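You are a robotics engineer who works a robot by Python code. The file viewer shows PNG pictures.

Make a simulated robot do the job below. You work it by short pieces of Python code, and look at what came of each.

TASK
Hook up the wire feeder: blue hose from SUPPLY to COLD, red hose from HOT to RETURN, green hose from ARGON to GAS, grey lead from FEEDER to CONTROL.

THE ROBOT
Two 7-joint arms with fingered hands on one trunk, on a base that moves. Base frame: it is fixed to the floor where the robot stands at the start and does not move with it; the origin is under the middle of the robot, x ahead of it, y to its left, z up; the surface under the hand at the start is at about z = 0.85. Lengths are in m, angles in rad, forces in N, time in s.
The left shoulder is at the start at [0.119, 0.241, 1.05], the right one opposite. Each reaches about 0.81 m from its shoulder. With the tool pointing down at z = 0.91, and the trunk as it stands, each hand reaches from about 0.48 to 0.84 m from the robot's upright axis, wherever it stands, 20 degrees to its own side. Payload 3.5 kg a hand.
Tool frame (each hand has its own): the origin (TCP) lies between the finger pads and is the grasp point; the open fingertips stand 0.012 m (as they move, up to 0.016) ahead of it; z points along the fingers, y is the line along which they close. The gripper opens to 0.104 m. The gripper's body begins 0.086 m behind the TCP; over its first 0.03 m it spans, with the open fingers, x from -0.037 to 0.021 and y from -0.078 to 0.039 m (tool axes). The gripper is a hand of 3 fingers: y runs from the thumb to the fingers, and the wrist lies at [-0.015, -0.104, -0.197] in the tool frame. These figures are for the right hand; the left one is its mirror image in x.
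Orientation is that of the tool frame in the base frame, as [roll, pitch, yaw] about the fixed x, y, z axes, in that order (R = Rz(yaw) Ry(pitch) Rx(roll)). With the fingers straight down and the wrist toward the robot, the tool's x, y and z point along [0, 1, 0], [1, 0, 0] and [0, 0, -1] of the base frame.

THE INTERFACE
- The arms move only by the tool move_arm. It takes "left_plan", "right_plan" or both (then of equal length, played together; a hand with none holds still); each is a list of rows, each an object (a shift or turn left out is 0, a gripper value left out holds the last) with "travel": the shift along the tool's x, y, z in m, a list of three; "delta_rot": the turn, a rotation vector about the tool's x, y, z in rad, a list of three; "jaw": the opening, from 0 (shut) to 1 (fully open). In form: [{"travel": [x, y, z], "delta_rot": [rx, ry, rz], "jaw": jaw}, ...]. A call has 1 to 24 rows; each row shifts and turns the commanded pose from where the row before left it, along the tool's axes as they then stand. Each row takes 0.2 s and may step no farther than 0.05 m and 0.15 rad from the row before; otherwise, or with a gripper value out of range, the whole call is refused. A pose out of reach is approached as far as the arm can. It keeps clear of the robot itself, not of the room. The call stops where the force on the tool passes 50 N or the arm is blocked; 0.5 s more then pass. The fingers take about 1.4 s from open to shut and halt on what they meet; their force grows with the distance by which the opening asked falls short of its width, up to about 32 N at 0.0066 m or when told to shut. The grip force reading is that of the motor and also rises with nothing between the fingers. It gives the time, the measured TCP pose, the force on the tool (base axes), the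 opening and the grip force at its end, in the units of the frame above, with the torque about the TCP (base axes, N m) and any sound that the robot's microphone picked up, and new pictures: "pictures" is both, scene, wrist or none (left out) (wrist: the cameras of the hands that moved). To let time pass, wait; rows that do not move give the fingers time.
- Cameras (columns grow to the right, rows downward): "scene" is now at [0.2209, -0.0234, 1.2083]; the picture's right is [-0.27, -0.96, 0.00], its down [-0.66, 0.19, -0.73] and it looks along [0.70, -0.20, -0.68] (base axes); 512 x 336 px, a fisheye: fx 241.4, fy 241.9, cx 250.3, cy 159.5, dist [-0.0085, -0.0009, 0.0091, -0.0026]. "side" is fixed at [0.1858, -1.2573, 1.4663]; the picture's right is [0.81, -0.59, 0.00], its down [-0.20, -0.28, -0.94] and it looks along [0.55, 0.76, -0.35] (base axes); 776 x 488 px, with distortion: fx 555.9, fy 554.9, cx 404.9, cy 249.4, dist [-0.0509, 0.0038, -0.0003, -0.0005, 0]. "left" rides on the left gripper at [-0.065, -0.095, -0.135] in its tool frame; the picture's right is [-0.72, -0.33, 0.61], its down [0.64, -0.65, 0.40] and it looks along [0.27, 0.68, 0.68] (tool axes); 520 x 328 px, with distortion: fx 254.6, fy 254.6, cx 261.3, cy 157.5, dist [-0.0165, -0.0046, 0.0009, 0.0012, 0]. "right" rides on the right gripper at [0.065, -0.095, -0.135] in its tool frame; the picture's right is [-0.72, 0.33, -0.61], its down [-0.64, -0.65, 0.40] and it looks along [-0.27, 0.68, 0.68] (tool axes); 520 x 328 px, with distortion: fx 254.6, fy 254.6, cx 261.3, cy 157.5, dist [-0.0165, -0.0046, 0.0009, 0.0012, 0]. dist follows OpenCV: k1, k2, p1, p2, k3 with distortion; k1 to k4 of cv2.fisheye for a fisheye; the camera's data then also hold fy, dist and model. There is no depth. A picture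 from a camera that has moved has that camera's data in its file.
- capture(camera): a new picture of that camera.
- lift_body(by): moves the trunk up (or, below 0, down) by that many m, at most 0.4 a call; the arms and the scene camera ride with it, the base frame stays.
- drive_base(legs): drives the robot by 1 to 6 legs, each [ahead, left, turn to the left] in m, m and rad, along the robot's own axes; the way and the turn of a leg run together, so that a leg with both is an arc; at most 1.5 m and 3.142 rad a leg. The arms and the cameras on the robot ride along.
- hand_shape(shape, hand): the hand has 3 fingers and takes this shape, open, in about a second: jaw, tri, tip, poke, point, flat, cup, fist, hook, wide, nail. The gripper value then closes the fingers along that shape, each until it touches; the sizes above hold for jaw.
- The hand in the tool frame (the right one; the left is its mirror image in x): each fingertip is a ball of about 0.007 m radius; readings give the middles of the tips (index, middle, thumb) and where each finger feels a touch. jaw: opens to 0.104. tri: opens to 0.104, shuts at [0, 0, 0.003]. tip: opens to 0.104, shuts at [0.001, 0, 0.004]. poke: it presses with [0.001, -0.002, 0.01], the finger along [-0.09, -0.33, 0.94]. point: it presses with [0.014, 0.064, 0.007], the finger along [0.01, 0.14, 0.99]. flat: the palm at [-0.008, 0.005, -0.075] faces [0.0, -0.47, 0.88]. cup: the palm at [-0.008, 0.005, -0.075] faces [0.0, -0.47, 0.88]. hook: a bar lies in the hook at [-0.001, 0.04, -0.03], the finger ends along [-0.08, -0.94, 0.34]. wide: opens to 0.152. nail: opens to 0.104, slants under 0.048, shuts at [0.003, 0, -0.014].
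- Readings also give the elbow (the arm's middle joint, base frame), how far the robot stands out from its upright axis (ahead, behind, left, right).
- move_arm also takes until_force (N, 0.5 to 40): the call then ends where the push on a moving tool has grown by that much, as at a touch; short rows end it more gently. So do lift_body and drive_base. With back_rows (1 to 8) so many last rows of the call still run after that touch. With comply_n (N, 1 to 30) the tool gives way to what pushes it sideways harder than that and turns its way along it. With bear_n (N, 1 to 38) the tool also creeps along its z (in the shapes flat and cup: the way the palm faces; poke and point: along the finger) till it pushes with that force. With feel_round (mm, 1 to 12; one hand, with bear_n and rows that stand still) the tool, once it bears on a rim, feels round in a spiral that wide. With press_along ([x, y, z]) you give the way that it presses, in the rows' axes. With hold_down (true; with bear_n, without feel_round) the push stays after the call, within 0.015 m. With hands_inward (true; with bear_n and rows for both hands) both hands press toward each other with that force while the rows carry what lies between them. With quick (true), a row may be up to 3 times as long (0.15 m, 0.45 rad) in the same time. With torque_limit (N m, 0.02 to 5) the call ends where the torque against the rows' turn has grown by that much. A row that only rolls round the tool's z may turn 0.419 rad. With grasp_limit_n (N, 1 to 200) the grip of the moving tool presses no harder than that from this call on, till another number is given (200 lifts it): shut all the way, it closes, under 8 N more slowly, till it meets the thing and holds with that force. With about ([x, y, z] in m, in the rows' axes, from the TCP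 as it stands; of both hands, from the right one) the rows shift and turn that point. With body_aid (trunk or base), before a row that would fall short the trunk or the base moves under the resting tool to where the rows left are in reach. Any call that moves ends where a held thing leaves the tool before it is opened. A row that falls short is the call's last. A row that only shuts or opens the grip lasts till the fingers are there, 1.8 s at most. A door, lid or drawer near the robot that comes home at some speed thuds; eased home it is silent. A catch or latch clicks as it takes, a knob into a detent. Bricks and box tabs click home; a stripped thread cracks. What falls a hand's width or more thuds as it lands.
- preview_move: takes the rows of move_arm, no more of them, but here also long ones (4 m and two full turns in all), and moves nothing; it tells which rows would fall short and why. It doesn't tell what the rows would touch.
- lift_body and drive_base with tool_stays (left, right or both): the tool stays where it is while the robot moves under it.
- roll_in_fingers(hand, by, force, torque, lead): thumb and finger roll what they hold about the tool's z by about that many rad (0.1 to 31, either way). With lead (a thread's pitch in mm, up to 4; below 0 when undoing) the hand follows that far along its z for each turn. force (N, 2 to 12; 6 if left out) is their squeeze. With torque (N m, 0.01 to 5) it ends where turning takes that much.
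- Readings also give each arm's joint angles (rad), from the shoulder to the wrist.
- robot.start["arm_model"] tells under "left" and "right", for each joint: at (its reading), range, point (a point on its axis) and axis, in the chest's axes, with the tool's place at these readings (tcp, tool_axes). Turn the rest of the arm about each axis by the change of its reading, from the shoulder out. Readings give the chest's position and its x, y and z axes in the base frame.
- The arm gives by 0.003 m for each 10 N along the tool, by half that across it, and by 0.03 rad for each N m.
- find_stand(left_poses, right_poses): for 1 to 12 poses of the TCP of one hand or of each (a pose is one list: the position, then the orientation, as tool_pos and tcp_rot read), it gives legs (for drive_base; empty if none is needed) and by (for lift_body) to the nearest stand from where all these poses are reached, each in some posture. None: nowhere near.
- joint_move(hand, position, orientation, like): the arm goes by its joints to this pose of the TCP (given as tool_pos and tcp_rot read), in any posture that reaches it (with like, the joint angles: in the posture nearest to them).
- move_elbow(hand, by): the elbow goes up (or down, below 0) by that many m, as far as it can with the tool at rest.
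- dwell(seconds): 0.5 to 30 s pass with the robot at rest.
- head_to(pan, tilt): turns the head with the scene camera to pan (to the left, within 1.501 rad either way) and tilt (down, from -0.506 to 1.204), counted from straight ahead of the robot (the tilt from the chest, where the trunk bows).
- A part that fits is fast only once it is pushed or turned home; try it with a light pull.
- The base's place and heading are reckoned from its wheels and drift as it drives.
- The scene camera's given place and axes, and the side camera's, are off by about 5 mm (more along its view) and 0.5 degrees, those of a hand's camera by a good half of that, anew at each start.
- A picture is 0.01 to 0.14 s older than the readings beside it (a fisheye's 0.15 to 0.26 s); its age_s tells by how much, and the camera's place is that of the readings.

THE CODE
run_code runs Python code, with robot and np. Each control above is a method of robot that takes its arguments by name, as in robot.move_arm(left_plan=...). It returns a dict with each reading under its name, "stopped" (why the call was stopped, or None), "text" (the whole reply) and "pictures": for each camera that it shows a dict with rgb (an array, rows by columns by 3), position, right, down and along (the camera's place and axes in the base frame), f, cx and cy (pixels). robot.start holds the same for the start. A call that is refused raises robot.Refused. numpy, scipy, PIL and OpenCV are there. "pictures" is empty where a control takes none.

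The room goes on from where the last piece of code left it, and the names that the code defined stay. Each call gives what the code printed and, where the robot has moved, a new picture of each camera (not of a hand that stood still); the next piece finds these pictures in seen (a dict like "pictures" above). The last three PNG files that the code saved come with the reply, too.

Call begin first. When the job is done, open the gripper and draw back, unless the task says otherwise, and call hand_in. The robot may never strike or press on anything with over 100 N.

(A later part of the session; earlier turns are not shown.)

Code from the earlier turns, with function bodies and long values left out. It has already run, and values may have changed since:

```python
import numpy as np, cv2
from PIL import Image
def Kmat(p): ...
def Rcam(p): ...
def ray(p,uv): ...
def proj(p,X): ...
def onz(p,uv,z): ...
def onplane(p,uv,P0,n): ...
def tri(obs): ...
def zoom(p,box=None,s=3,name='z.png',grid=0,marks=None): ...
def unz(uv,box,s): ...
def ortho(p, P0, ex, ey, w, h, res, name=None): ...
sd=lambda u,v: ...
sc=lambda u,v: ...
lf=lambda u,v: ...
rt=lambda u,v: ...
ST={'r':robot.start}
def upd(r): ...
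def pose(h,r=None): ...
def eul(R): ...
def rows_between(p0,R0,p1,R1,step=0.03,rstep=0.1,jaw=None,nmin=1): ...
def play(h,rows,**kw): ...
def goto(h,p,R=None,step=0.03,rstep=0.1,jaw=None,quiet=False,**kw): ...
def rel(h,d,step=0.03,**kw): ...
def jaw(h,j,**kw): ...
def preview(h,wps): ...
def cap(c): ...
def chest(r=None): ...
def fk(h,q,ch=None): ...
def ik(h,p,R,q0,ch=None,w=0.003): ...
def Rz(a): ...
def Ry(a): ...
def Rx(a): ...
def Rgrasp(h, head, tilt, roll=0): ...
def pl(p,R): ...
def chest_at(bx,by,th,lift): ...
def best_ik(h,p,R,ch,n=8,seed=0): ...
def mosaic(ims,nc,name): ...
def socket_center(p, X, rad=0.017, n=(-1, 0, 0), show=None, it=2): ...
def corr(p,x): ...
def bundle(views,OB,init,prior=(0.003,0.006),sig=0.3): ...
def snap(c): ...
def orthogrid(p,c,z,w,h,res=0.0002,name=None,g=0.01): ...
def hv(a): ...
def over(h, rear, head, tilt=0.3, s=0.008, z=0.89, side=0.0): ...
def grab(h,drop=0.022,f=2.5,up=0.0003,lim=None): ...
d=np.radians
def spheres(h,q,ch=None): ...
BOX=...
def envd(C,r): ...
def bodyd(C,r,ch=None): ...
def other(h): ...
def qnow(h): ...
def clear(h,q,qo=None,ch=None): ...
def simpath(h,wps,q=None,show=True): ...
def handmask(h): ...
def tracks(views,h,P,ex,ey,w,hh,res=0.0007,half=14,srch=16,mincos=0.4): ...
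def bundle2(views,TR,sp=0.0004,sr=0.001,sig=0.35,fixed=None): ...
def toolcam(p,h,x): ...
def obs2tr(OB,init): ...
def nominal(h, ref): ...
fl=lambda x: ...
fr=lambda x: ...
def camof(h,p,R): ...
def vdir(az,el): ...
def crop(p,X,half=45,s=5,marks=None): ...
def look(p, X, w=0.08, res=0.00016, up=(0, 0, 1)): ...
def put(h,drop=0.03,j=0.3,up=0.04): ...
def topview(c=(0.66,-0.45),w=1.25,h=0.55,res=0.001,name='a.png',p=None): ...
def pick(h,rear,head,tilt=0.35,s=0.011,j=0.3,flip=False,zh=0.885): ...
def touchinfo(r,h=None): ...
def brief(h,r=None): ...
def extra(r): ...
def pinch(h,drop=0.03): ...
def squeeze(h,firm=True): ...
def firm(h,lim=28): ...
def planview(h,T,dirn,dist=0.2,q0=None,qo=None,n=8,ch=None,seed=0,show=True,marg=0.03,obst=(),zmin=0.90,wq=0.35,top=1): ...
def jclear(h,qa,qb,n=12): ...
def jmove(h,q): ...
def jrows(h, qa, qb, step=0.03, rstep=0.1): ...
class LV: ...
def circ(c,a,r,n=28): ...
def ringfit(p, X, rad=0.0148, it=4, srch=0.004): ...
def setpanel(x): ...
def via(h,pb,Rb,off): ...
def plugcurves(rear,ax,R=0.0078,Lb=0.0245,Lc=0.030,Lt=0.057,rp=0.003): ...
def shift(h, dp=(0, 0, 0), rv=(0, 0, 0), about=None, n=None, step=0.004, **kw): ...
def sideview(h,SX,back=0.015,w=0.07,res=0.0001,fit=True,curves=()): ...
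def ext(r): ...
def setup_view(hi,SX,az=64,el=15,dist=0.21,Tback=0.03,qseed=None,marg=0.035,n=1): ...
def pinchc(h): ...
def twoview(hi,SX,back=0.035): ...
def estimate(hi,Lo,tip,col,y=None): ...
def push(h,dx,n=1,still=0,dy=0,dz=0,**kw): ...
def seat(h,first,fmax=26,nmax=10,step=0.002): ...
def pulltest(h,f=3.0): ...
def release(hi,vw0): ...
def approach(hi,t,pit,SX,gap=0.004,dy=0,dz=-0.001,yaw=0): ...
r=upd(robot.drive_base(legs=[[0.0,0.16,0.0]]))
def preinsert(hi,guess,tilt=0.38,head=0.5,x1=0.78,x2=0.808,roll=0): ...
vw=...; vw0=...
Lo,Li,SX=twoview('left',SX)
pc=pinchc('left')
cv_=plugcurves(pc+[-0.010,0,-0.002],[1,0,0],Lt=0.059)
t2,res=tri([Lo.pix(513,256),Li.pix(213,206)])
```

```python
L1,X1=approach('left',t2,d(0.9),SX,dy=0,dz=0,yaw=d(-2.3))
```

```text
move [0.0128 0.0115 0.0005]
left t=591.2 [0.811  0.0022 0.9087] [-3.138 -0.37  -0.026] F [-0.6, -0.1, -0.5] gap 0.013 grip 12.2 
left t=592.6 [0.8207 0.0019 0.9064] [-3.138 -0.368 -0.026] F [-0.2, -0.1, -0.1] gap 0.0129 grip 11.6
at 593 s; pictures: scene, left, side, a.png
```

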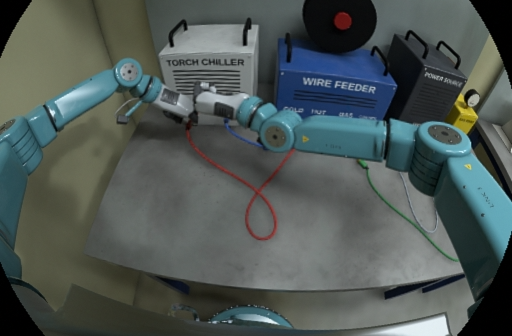

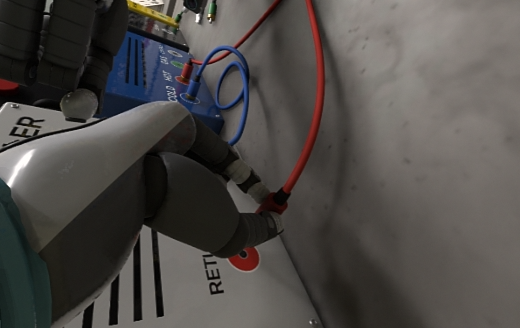

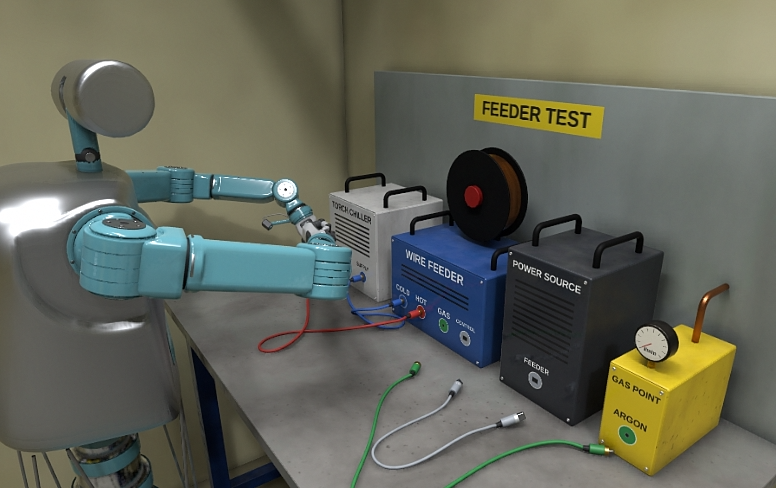

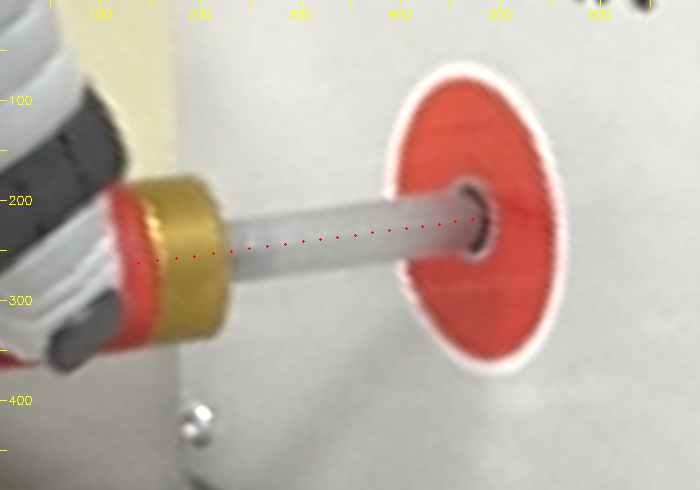

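```python
r=shift('left',[0.010,0,0],step=0.001,until_force=2.5)
L1,X1,im=sideview('right',SX);Image.fromarray(im).save('a.png')
```

```text
>> stopped in row 7 (left hand): force
left t=594.6 [0.8236 0.0011 0.9065] [-3.136 -0.368 -0.027] F [-1.6, -0.3, -0.1] gap 0.0112 grip 16.4 STOP
at 595 s; pictures: scene, left, side, a.png
```

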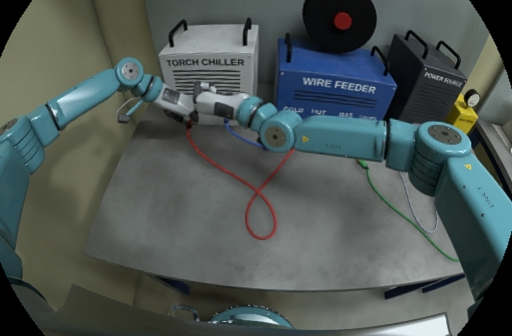

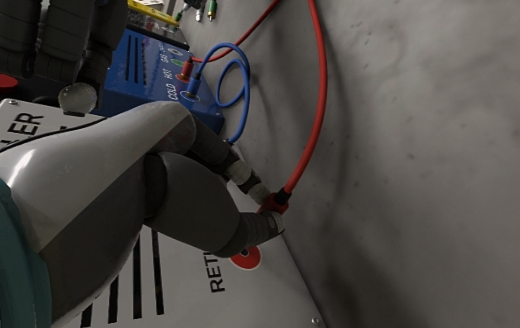

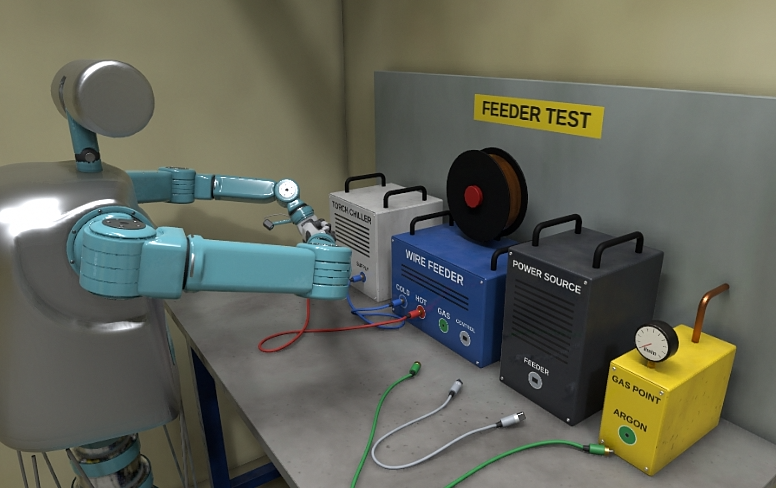

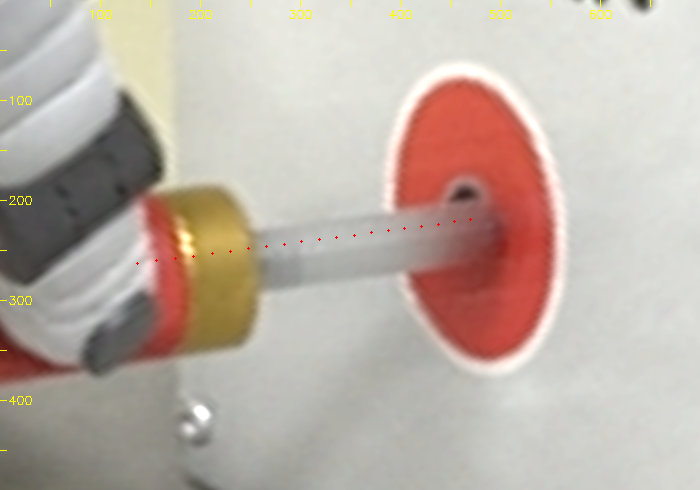

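```python
off=onplane(*L1.pix(499,229),X1,[1,0,0])-X1;print(off)
shift('left',[-0.003,0,0])
shift('left',[0,-off[1],-off[2]])
ims=[sideview('right',SX)[2]]
r=shift('left',[0.011,0,0],step=0.001,until_force=2.5)
L1,X1,im=sideview('right',SX);mosaic(ims+[im],2,'a.png')
```

```text
[ 0.     -0.0053  0.    ]
left t=595.2 [0.8219 0.0011 0.9066] [-3.136 -0.37  -0.027] F [-0.2, 0.1, -0.1] gap 0.0109 grip 11.7 
left t=595.9 [0.8219 0.0072 0.907 ] [-3.138 -0.37  -0.024] F [0.6, -0.3, 0.5] gap 0.0109 grip 11.8 
left t=598.5 [0.8325 0.0066 0.9077] [-3.138 -0.368 -0.026] F [-0.3, -1.4, -0.4] gap 0.012 grip 11.4
at 599 s; pictures: scene, left, side, a.png
```

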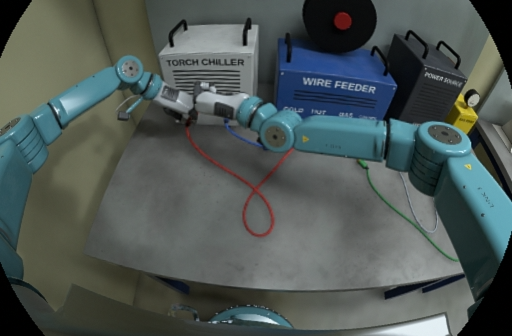

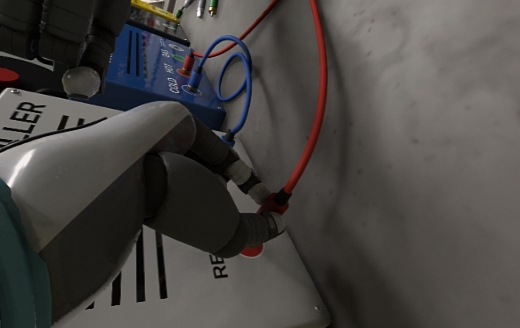

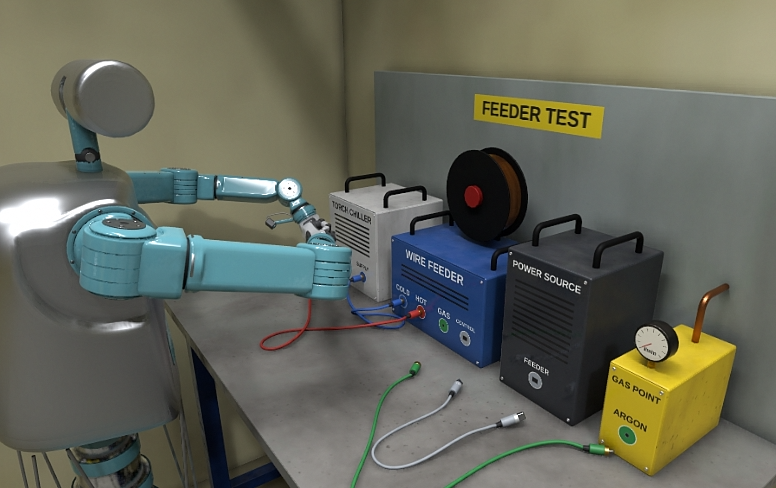

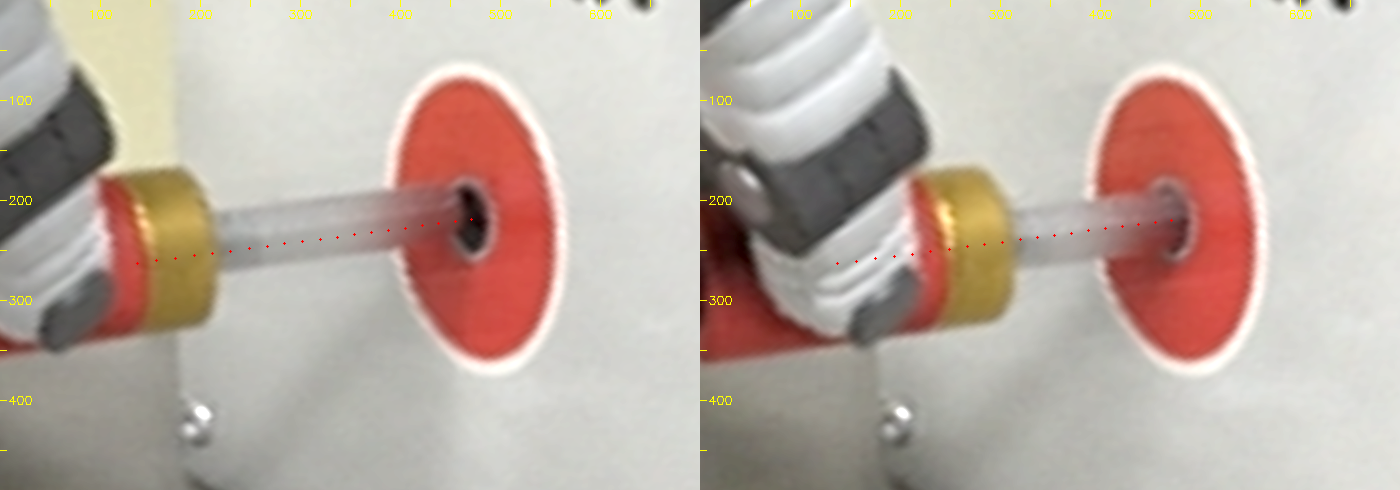

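```python
shift('left',[0,-0.0012,-0.0006])
ok=seat('left',0.02);print('snap',ok)
ims=[sideview('right',SX)[2]]
if ok:
    hold=pulltest('left');print('holds',hold);ims.append(sideview('right',SX)[2])
    if hold:
        release('left',vw0)
        goto('right',[0.72,-0.46,1.10],vw0[1],quiet=True);print(qnow('right'))
        goto('left',[0.70,-0.06,1.04],Rgrasp('left',d(25),0.35),quiet=True)
mosaic(ims,2,'a.png')
```

```text
left t=599.0 [0.8327 0.0054 0.9058] [-3.136 -0.37  -0.027] F [-0.5, -0.2, 1.0] gap 0.012 grip 12.0 
left t=602.0 [0.8463 0.0026 0.908 ] [-3.139 -0.36  -0.034] F [-15.6, -1.8, 6.2] gap 0.0116 grip 26.4 
left t=602.9 [0.8479 0.002  0.9093] [-3.139 -0.36  -0.034] F [-13.8, -2.3, 6.2] gap 0.0112 grip 25.9 
left t=603.7 [0.8516 0.0035 0.9086] [-3.137 -0.36  -0.035] F [-12.8, -1.4, 6.1] gap 0.0112 grip 26.7 
left t=604.4 [0.8527 0.0025 0.9077] [-3.137 -0.36  -0.033] F [-12.4, -1.3, 6.1] gap 0.0113 grip 26.3 
left t=605.1 [0.8547 0.0034 0.9081] [-3.139 -0.36  -0.033] F [-14.4, -1.2, 7.8] gap 0.0113 grip 25.8 
   >> heard: snap
left t=605.7 [0.857  0.0018 0.908 ] [-3.139 -0.362 -0.033] F [-14.5, 0.1, 8.2] gap 0.0113 grip 26.0 
snap True
left t=609.6 [0.8547 0.0016 0.9088] [-3.139 -0.367 -0.028] F [2.8, -0.6, 2.5] gap 0.0103 grip 26.4 
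holds True
left t=612.7 [0.8548 0.0014 0.9091] [-3.135 -0.366 -0.029] F [-0.5, -0.3, -0.2] gap 0.0324 grip 0.1 
left t=615.8 [0.8334 0.0056 0.9582] [-3.135 -0.366 -0.027] F [-0.1, -0.3, -0.6] gap 0.0327 grip 0.1 
[ 1.857  1.447 -2.122  1.99  -2.541 -0.723  2.416]
at 620 s; pictures: scene, right, left, side, a.png
```

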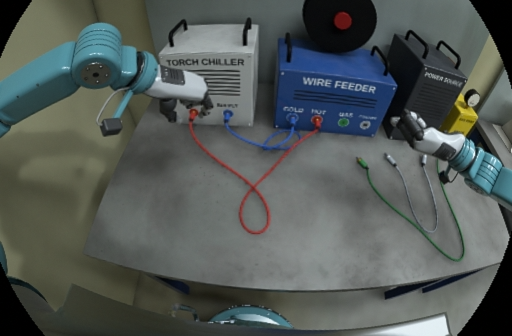

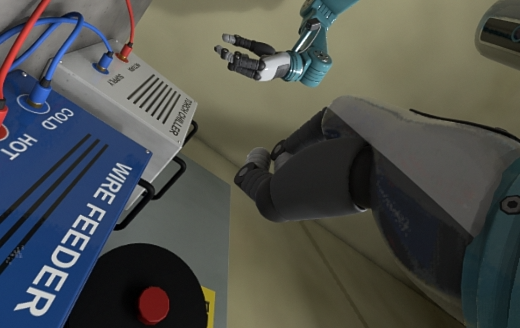

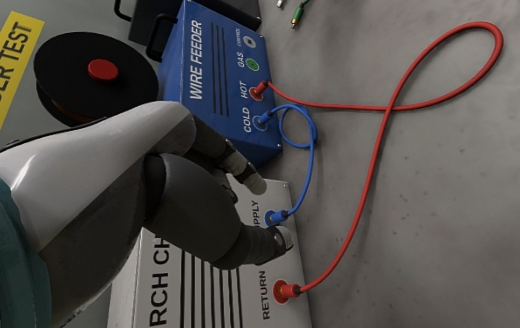

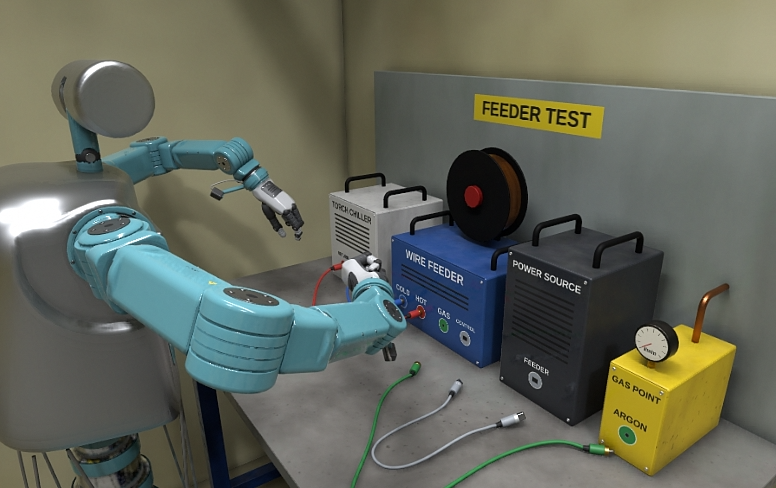

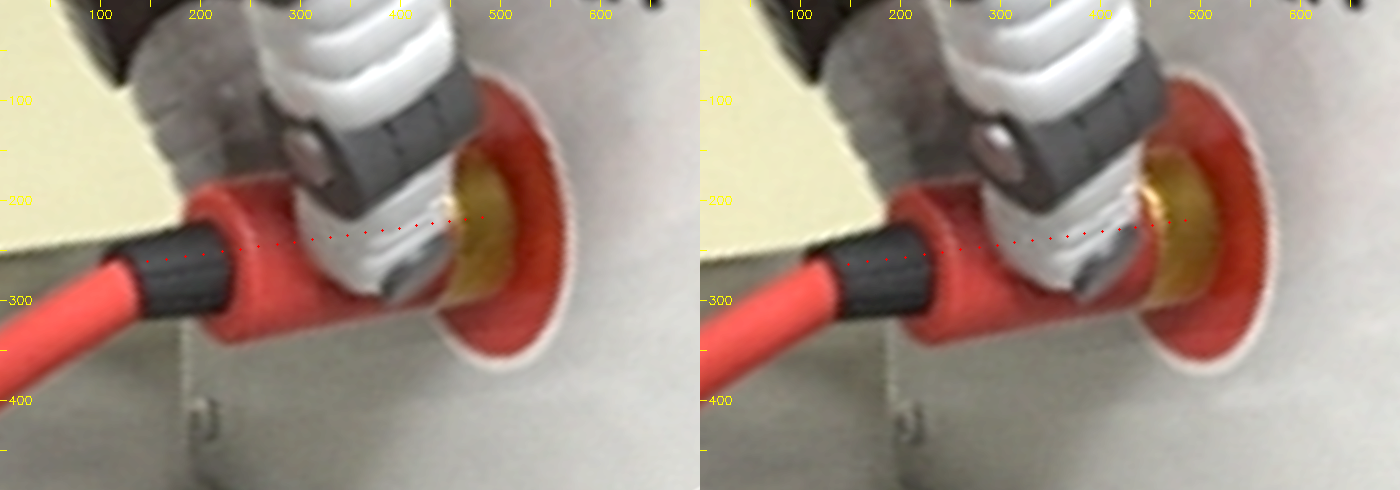

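```python
pR,RR=np.array([0.66,-0.47,1.03]),Rgrasp('right',d(-40),0.5)
qR,e=ik('right',pR,RR,np.array([1.3,0.9,-1.3,2.1,0.9,-1.2,0.3]));print(qR.round(2),e,jclear('right',qnow('right'),qR))
if jclear('right',qnow('right'),qR).min()>0.03:
    jmove('right',qR)
    r=upd(robot.hand_shape(shape='tip',hand='right'))
    r=upd(robot.drive_base(legs=[[0.0,-0.47,0.0]])); extra(r); print(r['robot x, y, heading'],r['right_elbow'])
    r=upd(robot.head_to(pan=0.0,tilt=0.9))
    topview(c=(0.68,-0.68),w=0.7,h=0.5,res=0.001,name='b.png')
    wl=[([0.79,-0.87,0.93],Rgrasp('right',d(-45),0.4))]
    simpath('right',wl);goto('right',*wl[0],jaw=0.25)
    G=snap('right')
    orthogrid(G,[0.855,-0.85],0.8575,0.12,0.12,name='a.png')
```

```text
[ 1.41  1.29 -1.17  2.48  0.98 -1.21  0.23] 2.846000116433307e-05 [0.09  0.321 0.131]
right t=624.6 [ 0.6619 -0.4711  1.0305] [3.141 0.502 2.445] F [-0.7, 0.1, 0.7] gap 0.0001 grip 0.0 
   q [1.401, 1.292, -1.169, 2.48, 0.976, -1.204, 0.218]
[0.2245, -0.6928, 0.021] [0.4087, -1.2149, 1.1679]
  q [ 1.29  0.8  -1.3   1.9   0.74 -1.11  0.26] err 0.0000 clear env/arm/body [0.063 0.268 0.15 ]
right t=632.2 [ 0.7915 -0.871   0.932 ] [-3.137  0.404  2.362] F [0.0, -1.2, -0.5] gap 0.0242 grip 0.1
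at 632 s; pictures: scene, right, left, side, b.png, a.png
```

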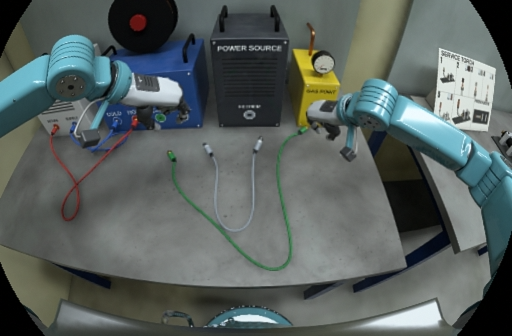

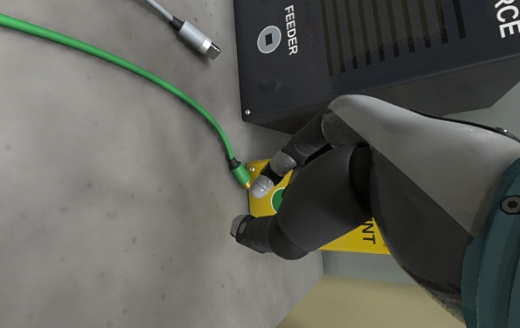

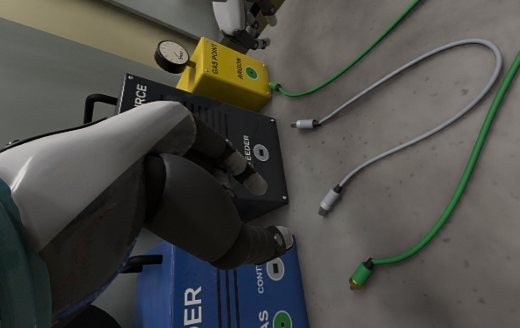

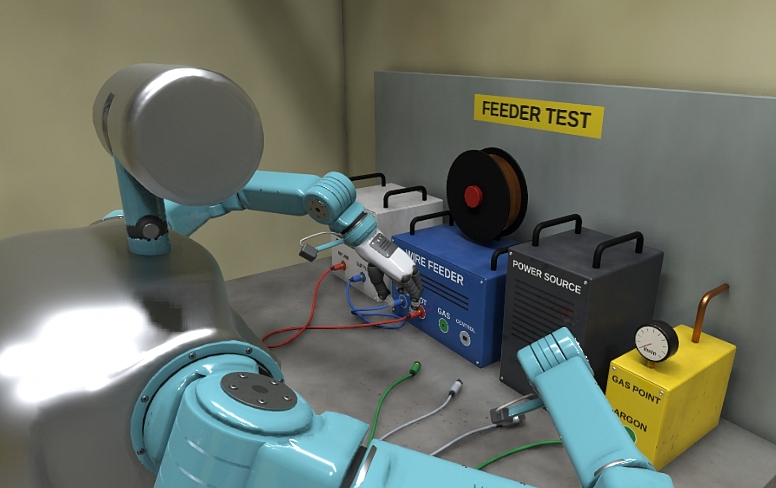

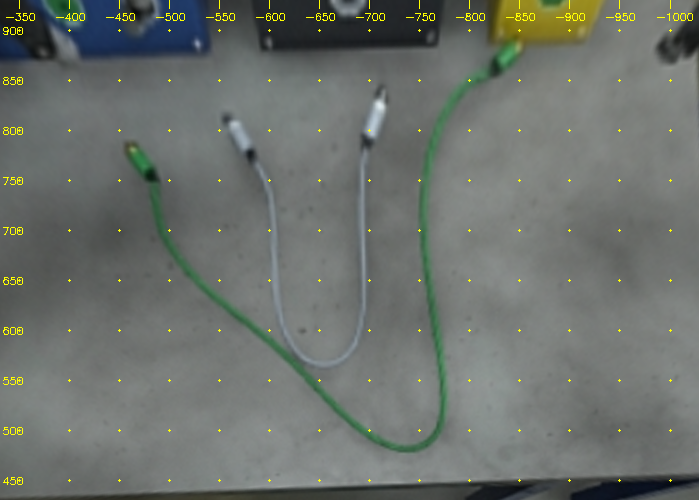

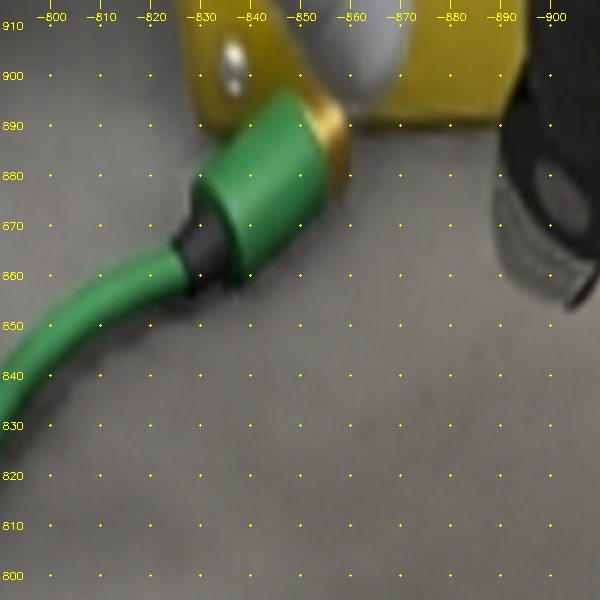

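```python
c=np.array([0.8685,-0.834,0])+hv(d(-49))*0.008
R=Rgrasp('right',d(-45),0.65)
p=c+[0,0,0.885]-hv(d(-45))*0.002-R[:,1]*0.001
goto('right',p+[-0.04,0,0.015],R,jaw=0.25,quiet=True)
r=goto('right',p,R,step=0.005,until_force=3);touchinfo(r,'right')
G=snap('right');tp_,tR_=pose('right');tips=tp_+np.array(r['right_fingertips'])@tR_.T;print(tips)
a=orthogrid(G,[0.87,-0.84],0.8575,0.1,0.1)
b=zoom(G,(175,140,300,265),4,None,marks=proj(G,np.c_[tips[[0,2],:2],[0.858]*2]))
mosaic([a[:500,:500],b],2,'a.png')
```

```text
right t=635.5 [ 0.871  -0.8389  0.8849] [3.139 0.649 2.361] F [-1.6, 0.2, 0.8] gap 0.0256 grip 0.0 
    ['right_touch: [[-0.005, 0.0236, 0.0062], -, -]']
[[ 0.8864 -0.8271  0.8822]
 [ 0.8526 -0.8269  0.928 ]
 [ 0.8577 -0.8557  0.8826]]
at 636 s; pictures: scene, right, side, a.png
```

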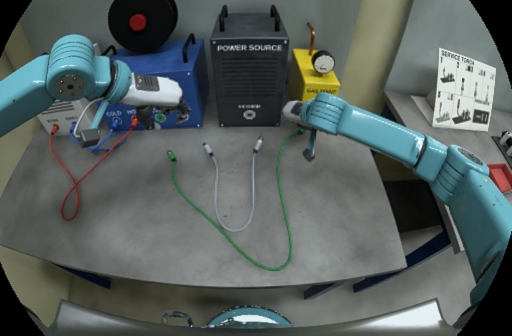

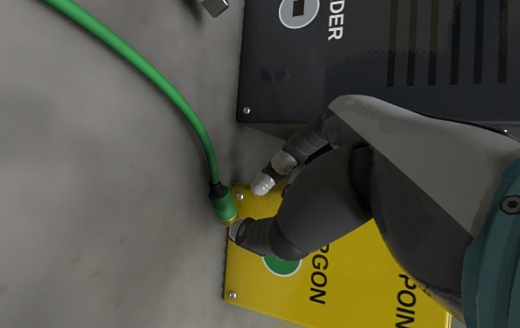

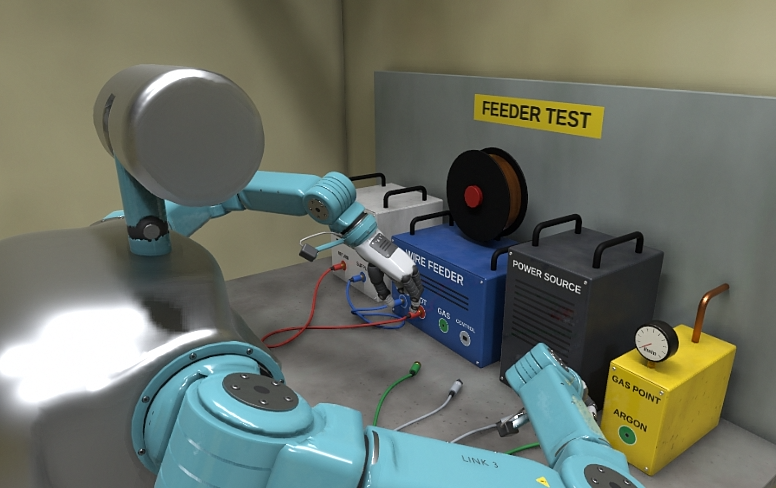

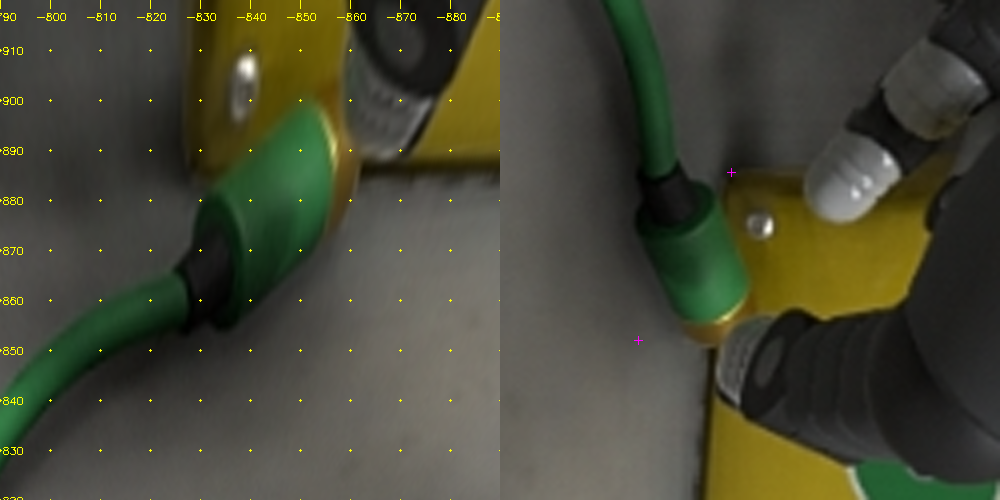

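```python
r=shift('right',[-0.0025,0,0]);touchinfo(r,'right')
if pinch('right'):
    r=rel('right',[-0.02,0,0.012],step=0.006);firm('right',26)
    r=goto('right',[0.80,-0.86,0.92],Rgrasp('right',d(-15),0.65),step=0.012);touchinfo(r,'right')
    zoom(snap('right'),(180,140,320,270),5,'a.png')
```

```text
right t=636.1 [ 0.8685 -0.838   0.8851] [3.136 0.65  2.358] F [-0.2, 0.0, -0.3] gap 0.0268 grip 0.0 
    []
   >> stopped in row 10 (right hand): force
right t=638.7 [ 0.8675 -0.8383  0.8617] [3.14  0.65  2.362] F [0.7, 0.5, 1.5] gap 0.0269 grip 0.0 STOP
    ['right_touch: [[0.0031, 0.0212, 0.0116], -, [0.003, -0.0235, 0.0118]]']
   grip [2.0, 6.0, 6.4] gap 0.0122 tips [0.0013, 0.0122, 0.0043] [0.0002, -0.0154, 0.0036]
right t=641.1 [ 0.8675 -0.8385  0.862 ] [3.138 0.65  2.361] F [-0.1, 0.4, 1.1] gap 0.0122 grip 6.4 
    ['right_touch: [[0.0008, 0.0079, 0.0051], -, [-0.0005, -0.0087, 0.0033]]']
right t=642.4 [ 0.848  -0.8382  0.8735] [3.138 0.65  2.361] F [-0.4, 0.6, 0.0] gap 0.0121 grip 6.0 
   firm 11.7 gap 0.0125 tips [0.0005, 0.0109, 0.0045] [-0.0004, -0.014, 0.0016]
    ['right_touch: [[0.0012, 0.0074, 0.003], -, [0.0009, -0.0093, 0.0026]]']
right t=644.8 [ 0.8016 -0.859   0.9189] [3.139 0.659 2.876] F [0.0, -0.4, -0.5] gap 0.0125 grip 11.7 
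    ['right_touch: [[0.0004, 0.0073, 0.0043], -, [0.0012, -0.0097, 0.0032]]']
at 645 s; pictures: scene, right, side, a.png
```

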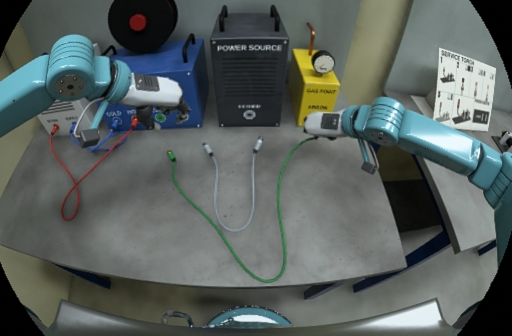

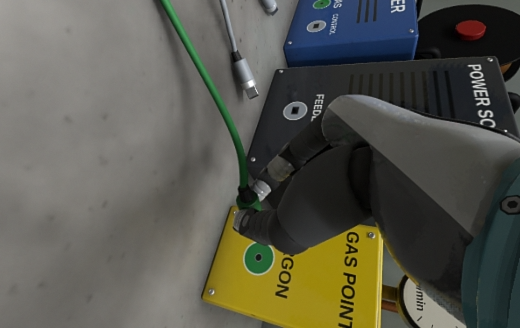

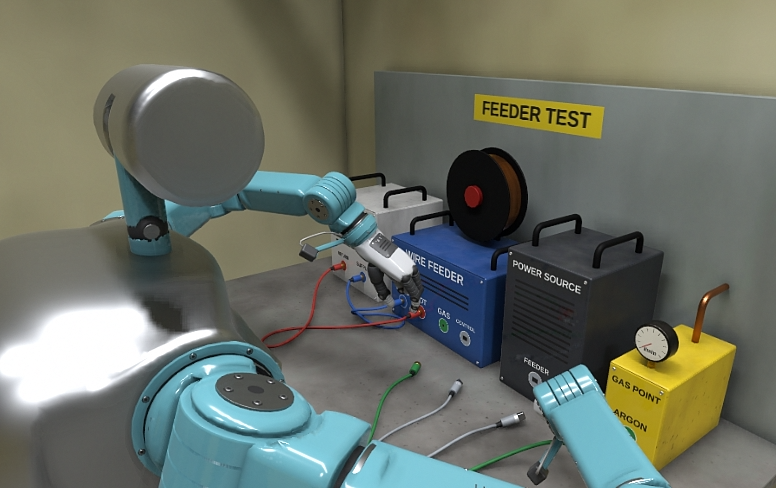

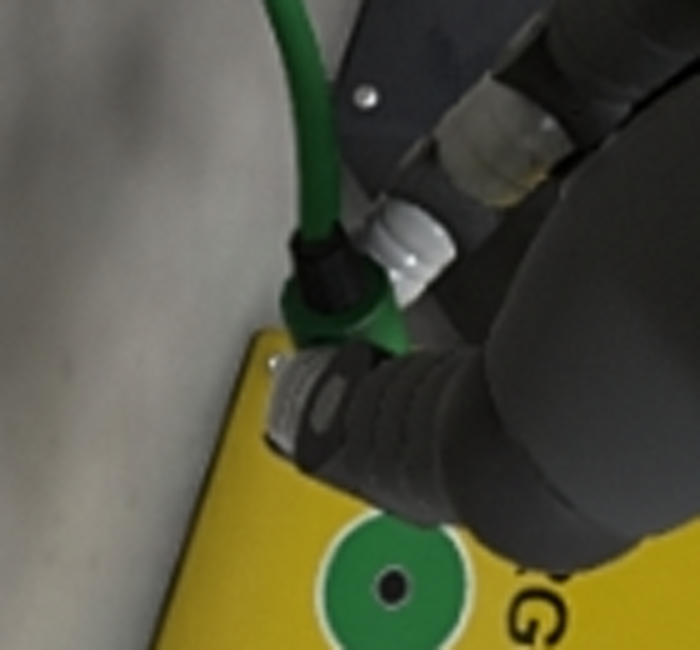

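```python
G=snap('right');g=onplane(G,(258,257),[0.895,0,0],[1,0,0]);print(g)
SX=preinsert('right',g,tilt=0.65,head=1.3,x1=0.81,x2=0.84)
if SX is not None:
    setpanel(0.892)
    BOX[4]=((0.892,-0.78,0.85),(1.2,-0.595,1.17));BOX[5]=((0.894,-0.93,0.85),(1.2,-0.825,1.09));BOX[2]=((0.884,-0.545,0.85),(1.2,-0.23,1.09))
    r=upd(robot.hand_shape(shape='fist',hand='left'))
    vw,vw0=setup_view('right',SX,Tback=0.03,dist=0.19)
    simpath('left',[vw0[:2],vw[:2]])
```

```text
[ 0.895  -0.878   0.8995]
right t=645.9 [ 0.81   -0.8597  0.9267] [-3.139  0.647 -3.116] F [0.2, -0.1, -0.1] gap 0.0099 grip 11.9 
(array([ 0.895 , -0.8774,  0.8989]), 0.01548871603997087, 90)
right t=647.0 [ 0.8393 -0.8641  0.9063] [-3.136  0.643 -3.116] F [-0.8, -0.1, -0.2] gap 0.0099 grip 11.6 
(array([ 0.895 , -0.8771,  0.8979]), 0.015451993972836031, 84)
view 0.9 q [ 1.03  0.14 -1.11  1.29 -0.3   0.2  -0.42] tcp [ 0.842 -0.827  1.044] dist 0.215 az 64 el 14 pix [443.  56.] clear [0.04  0.034 0.137]
  entry [0.069 0.141 0.164] [0.04  0.037 0.137]
  q [ 0.94  0.59 -1.08  1.81 -0.29  0.12 -0.3 ] err 0.0000 clear env/arm/body [0.096 0.141 0.147]
  q [ 1.03  0.13 -1.1   1.29 -0.35  0.2  -0.38] err 0.0000 clear env/arm/body [0.04  0.037 0.136]
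at 649 s; pictures: scene, right, left, side
```

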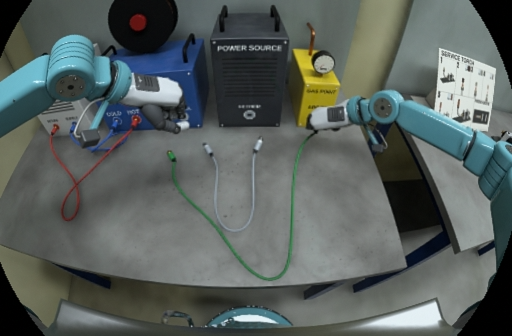

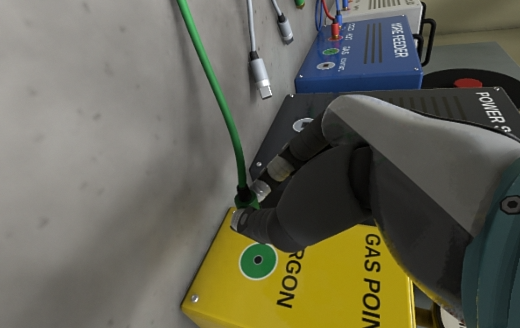

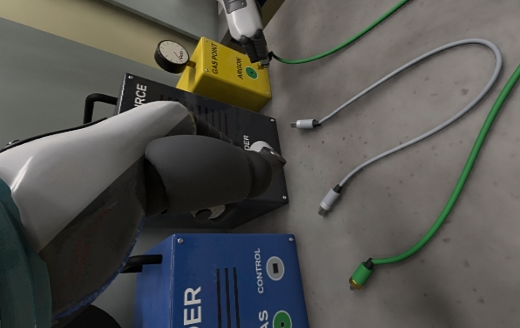

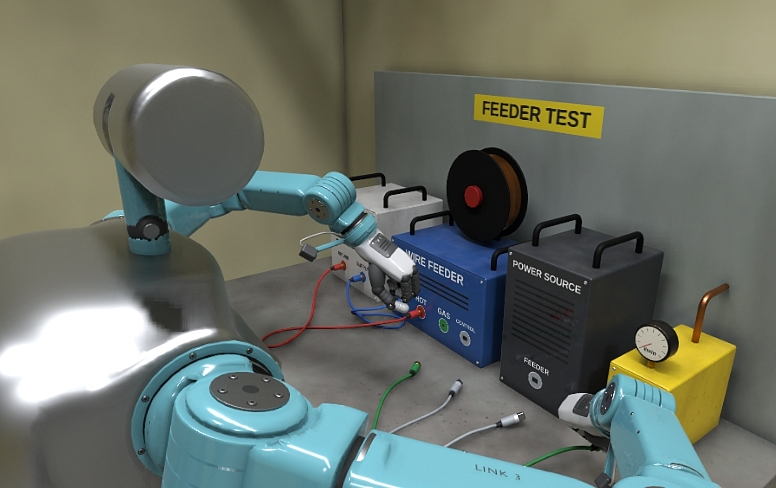

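```python
jmove('left',vw0[2]);goto('left',*vw[:2],step=0.02);brief('right')
Lo,Li,SX=twoview('right',SX,back=0.03)
pc=pinchc('right');cv_=plugcurves(pc+[-0.008,0,-0.001],hv(d(1.3)),R=0.0075,Lt=0.039,rp=0.0025)
mosaic([Lo.img(cv_),Li.img(cv_)],2,'a.png')
```

```text
left t=650.5 [ 0.7816 -0.7066  1.0622] [ 0.597 -1.4    2.074] F [-0.3, 0.8, 0.4] gap 0.0001 grip 0.1 
   q [1.063, 0.635, -1.253, 1.81, 0.7, 0.152, -1.215]
left t=652.4 [ 0.8415 -0.8278  1.0459] [ 0.642 -1.403  2.026] F [0.7, 0.1, -0.4] gap 0.0001 grip 0.0 
right t=652.4 [ 0.8391 -0.8639  0.9065] [ 3.137  0.644 -3.122] F [-0.2, 1.0, -0.1] gap 0.0118 grip 11.7 
ring (array([ 0.895 , -0.8733,  0.9   ]), 0.015037857514996597, 89) (array([ 0.895 , -0.8779,  0.9005]), 0.015339691056083215, 84) 
socket [ 0.8974 -0.8767  0.8992] [-0.1  0.3 -0.4 -0.1] pinch [ 0.8408 -0.8653  0.9033]
at 652 s; pictures: scene, left, side, a.png
```

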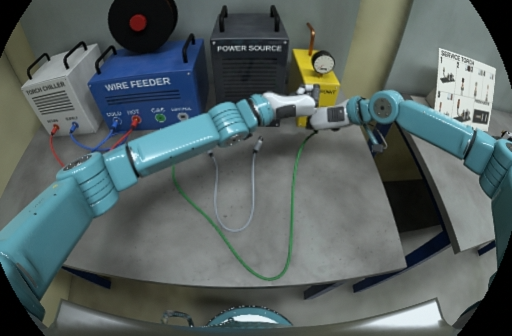

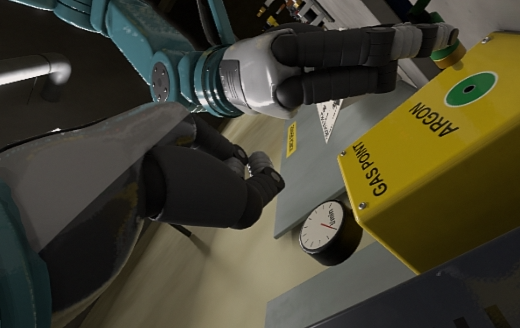

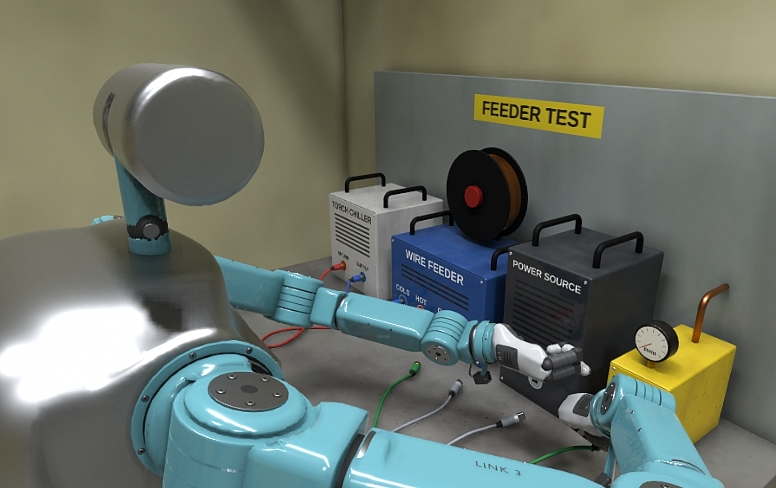

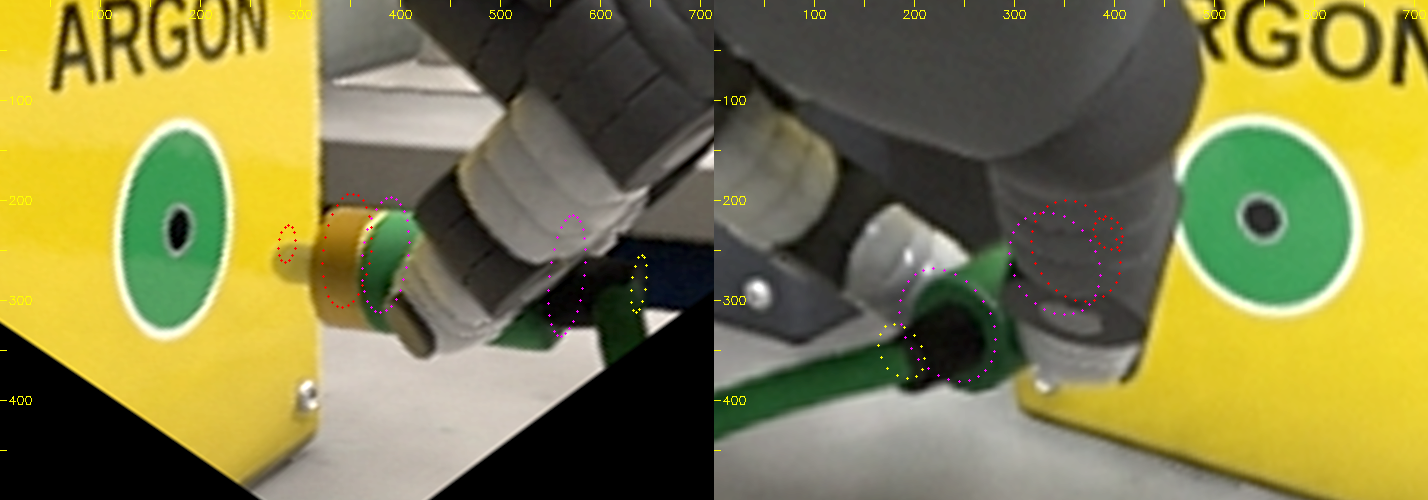

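```python
def estimate(hi,Lo,tip,col,y=None):
    pc=pinchc(hi);P=pc if y is None else [0,y,0];n=pose(hi)[1][:,1] if y is None else [0,1,0]
    t=onplane(*Lo.pix(*tip),P,n);c=onplane(*Lo.pix(*col),P,n);ax=t-c
    pit=np.arctan2(ax[2],ax[0]);print('tip',t,'len %.4f pitch %.1f'%(np.linalg.norm(ax),np.degrees(pit)));return t,pit
t,pit=estimate('right',Lo,(275,262),(545,293))
print('rear',tri([Lo.pix(545,293),Li.pix(252,333)]),'tail',tri([Lo.pix(620,296),Li.pix(206,362)]))
L1,X1=approach('right',t,pit,SX,dy=0,dz=0)
```

```text
tip [ 0.8737 -0.8645  0.8995] len 0.0381 pitch -0.2
rear (array([ 0.8359, -0.8657,  0.8997]), array([-0.1,  0.4, -0.5, -0.3])) tail (array([ 0.8263, -0.8663,  0.9002]), array([ 0. , -0.1,  0.1,  0. ]))
move [ 0.0197 -0.0122 -0.0004]
right t=653.6 [ 0.8452 -0.8782  0.9044] [ 3.134  0.653 -3.124] F [-0.4, -0.9, 0.0] gap 0.0118 grip 11.4 
right t=655.5 [ 0.8589 -0.8752  0.905 ] [ 3.134  0.653 -3.124] F [0.5, -0.5, -0.7] gap 0.01 grip 11.9
at 656 s; pictures: scene, right, side, a.png
```

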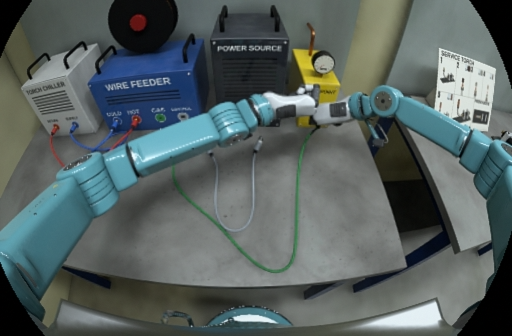

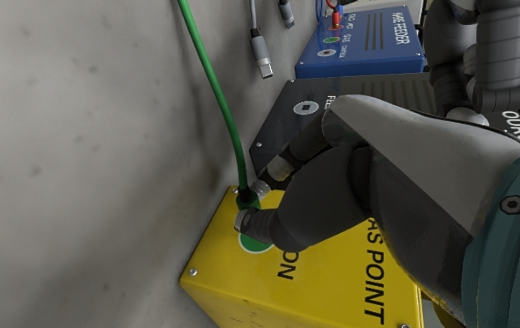

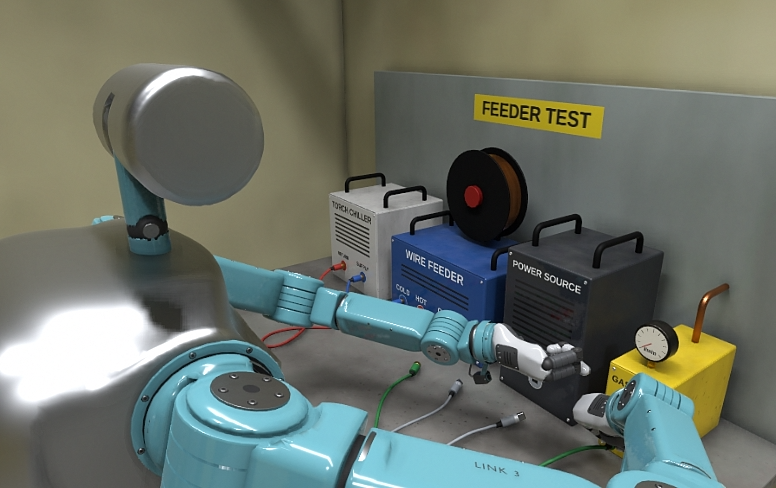

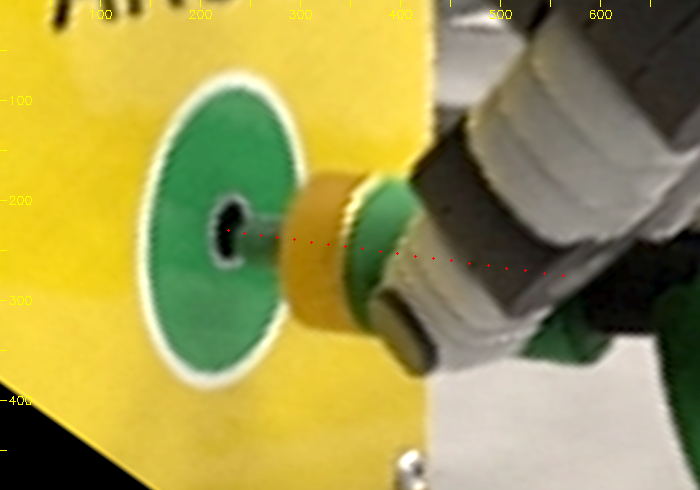

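```python
shift('right',[0,-0.0008,0.0005])
r=shift('right',[0.009,0,0],step=0.001,until_force=2.5)
L1,X1,im=sideview('left',SX);Image.fromarray(im).save('a.png')
```

```text
right t=656.0 [ 0.8585 -0.8774  0.907 ] [ 3.134  0.653 -3.124] F [0.2, -0.4, 0.1] gap 0.0112 grip 11.9 
   >> stopped in row 7 (right hand): force
right t=658.1 [ 0.8633 -0.8766  0.9052] [ 3.134  0.653 -3.124] F [-0.6, 0.5, -0.4] gap 0.0108 grip 18.0 STOP
at 658 s; pictures: scene, right, side, a.png
```

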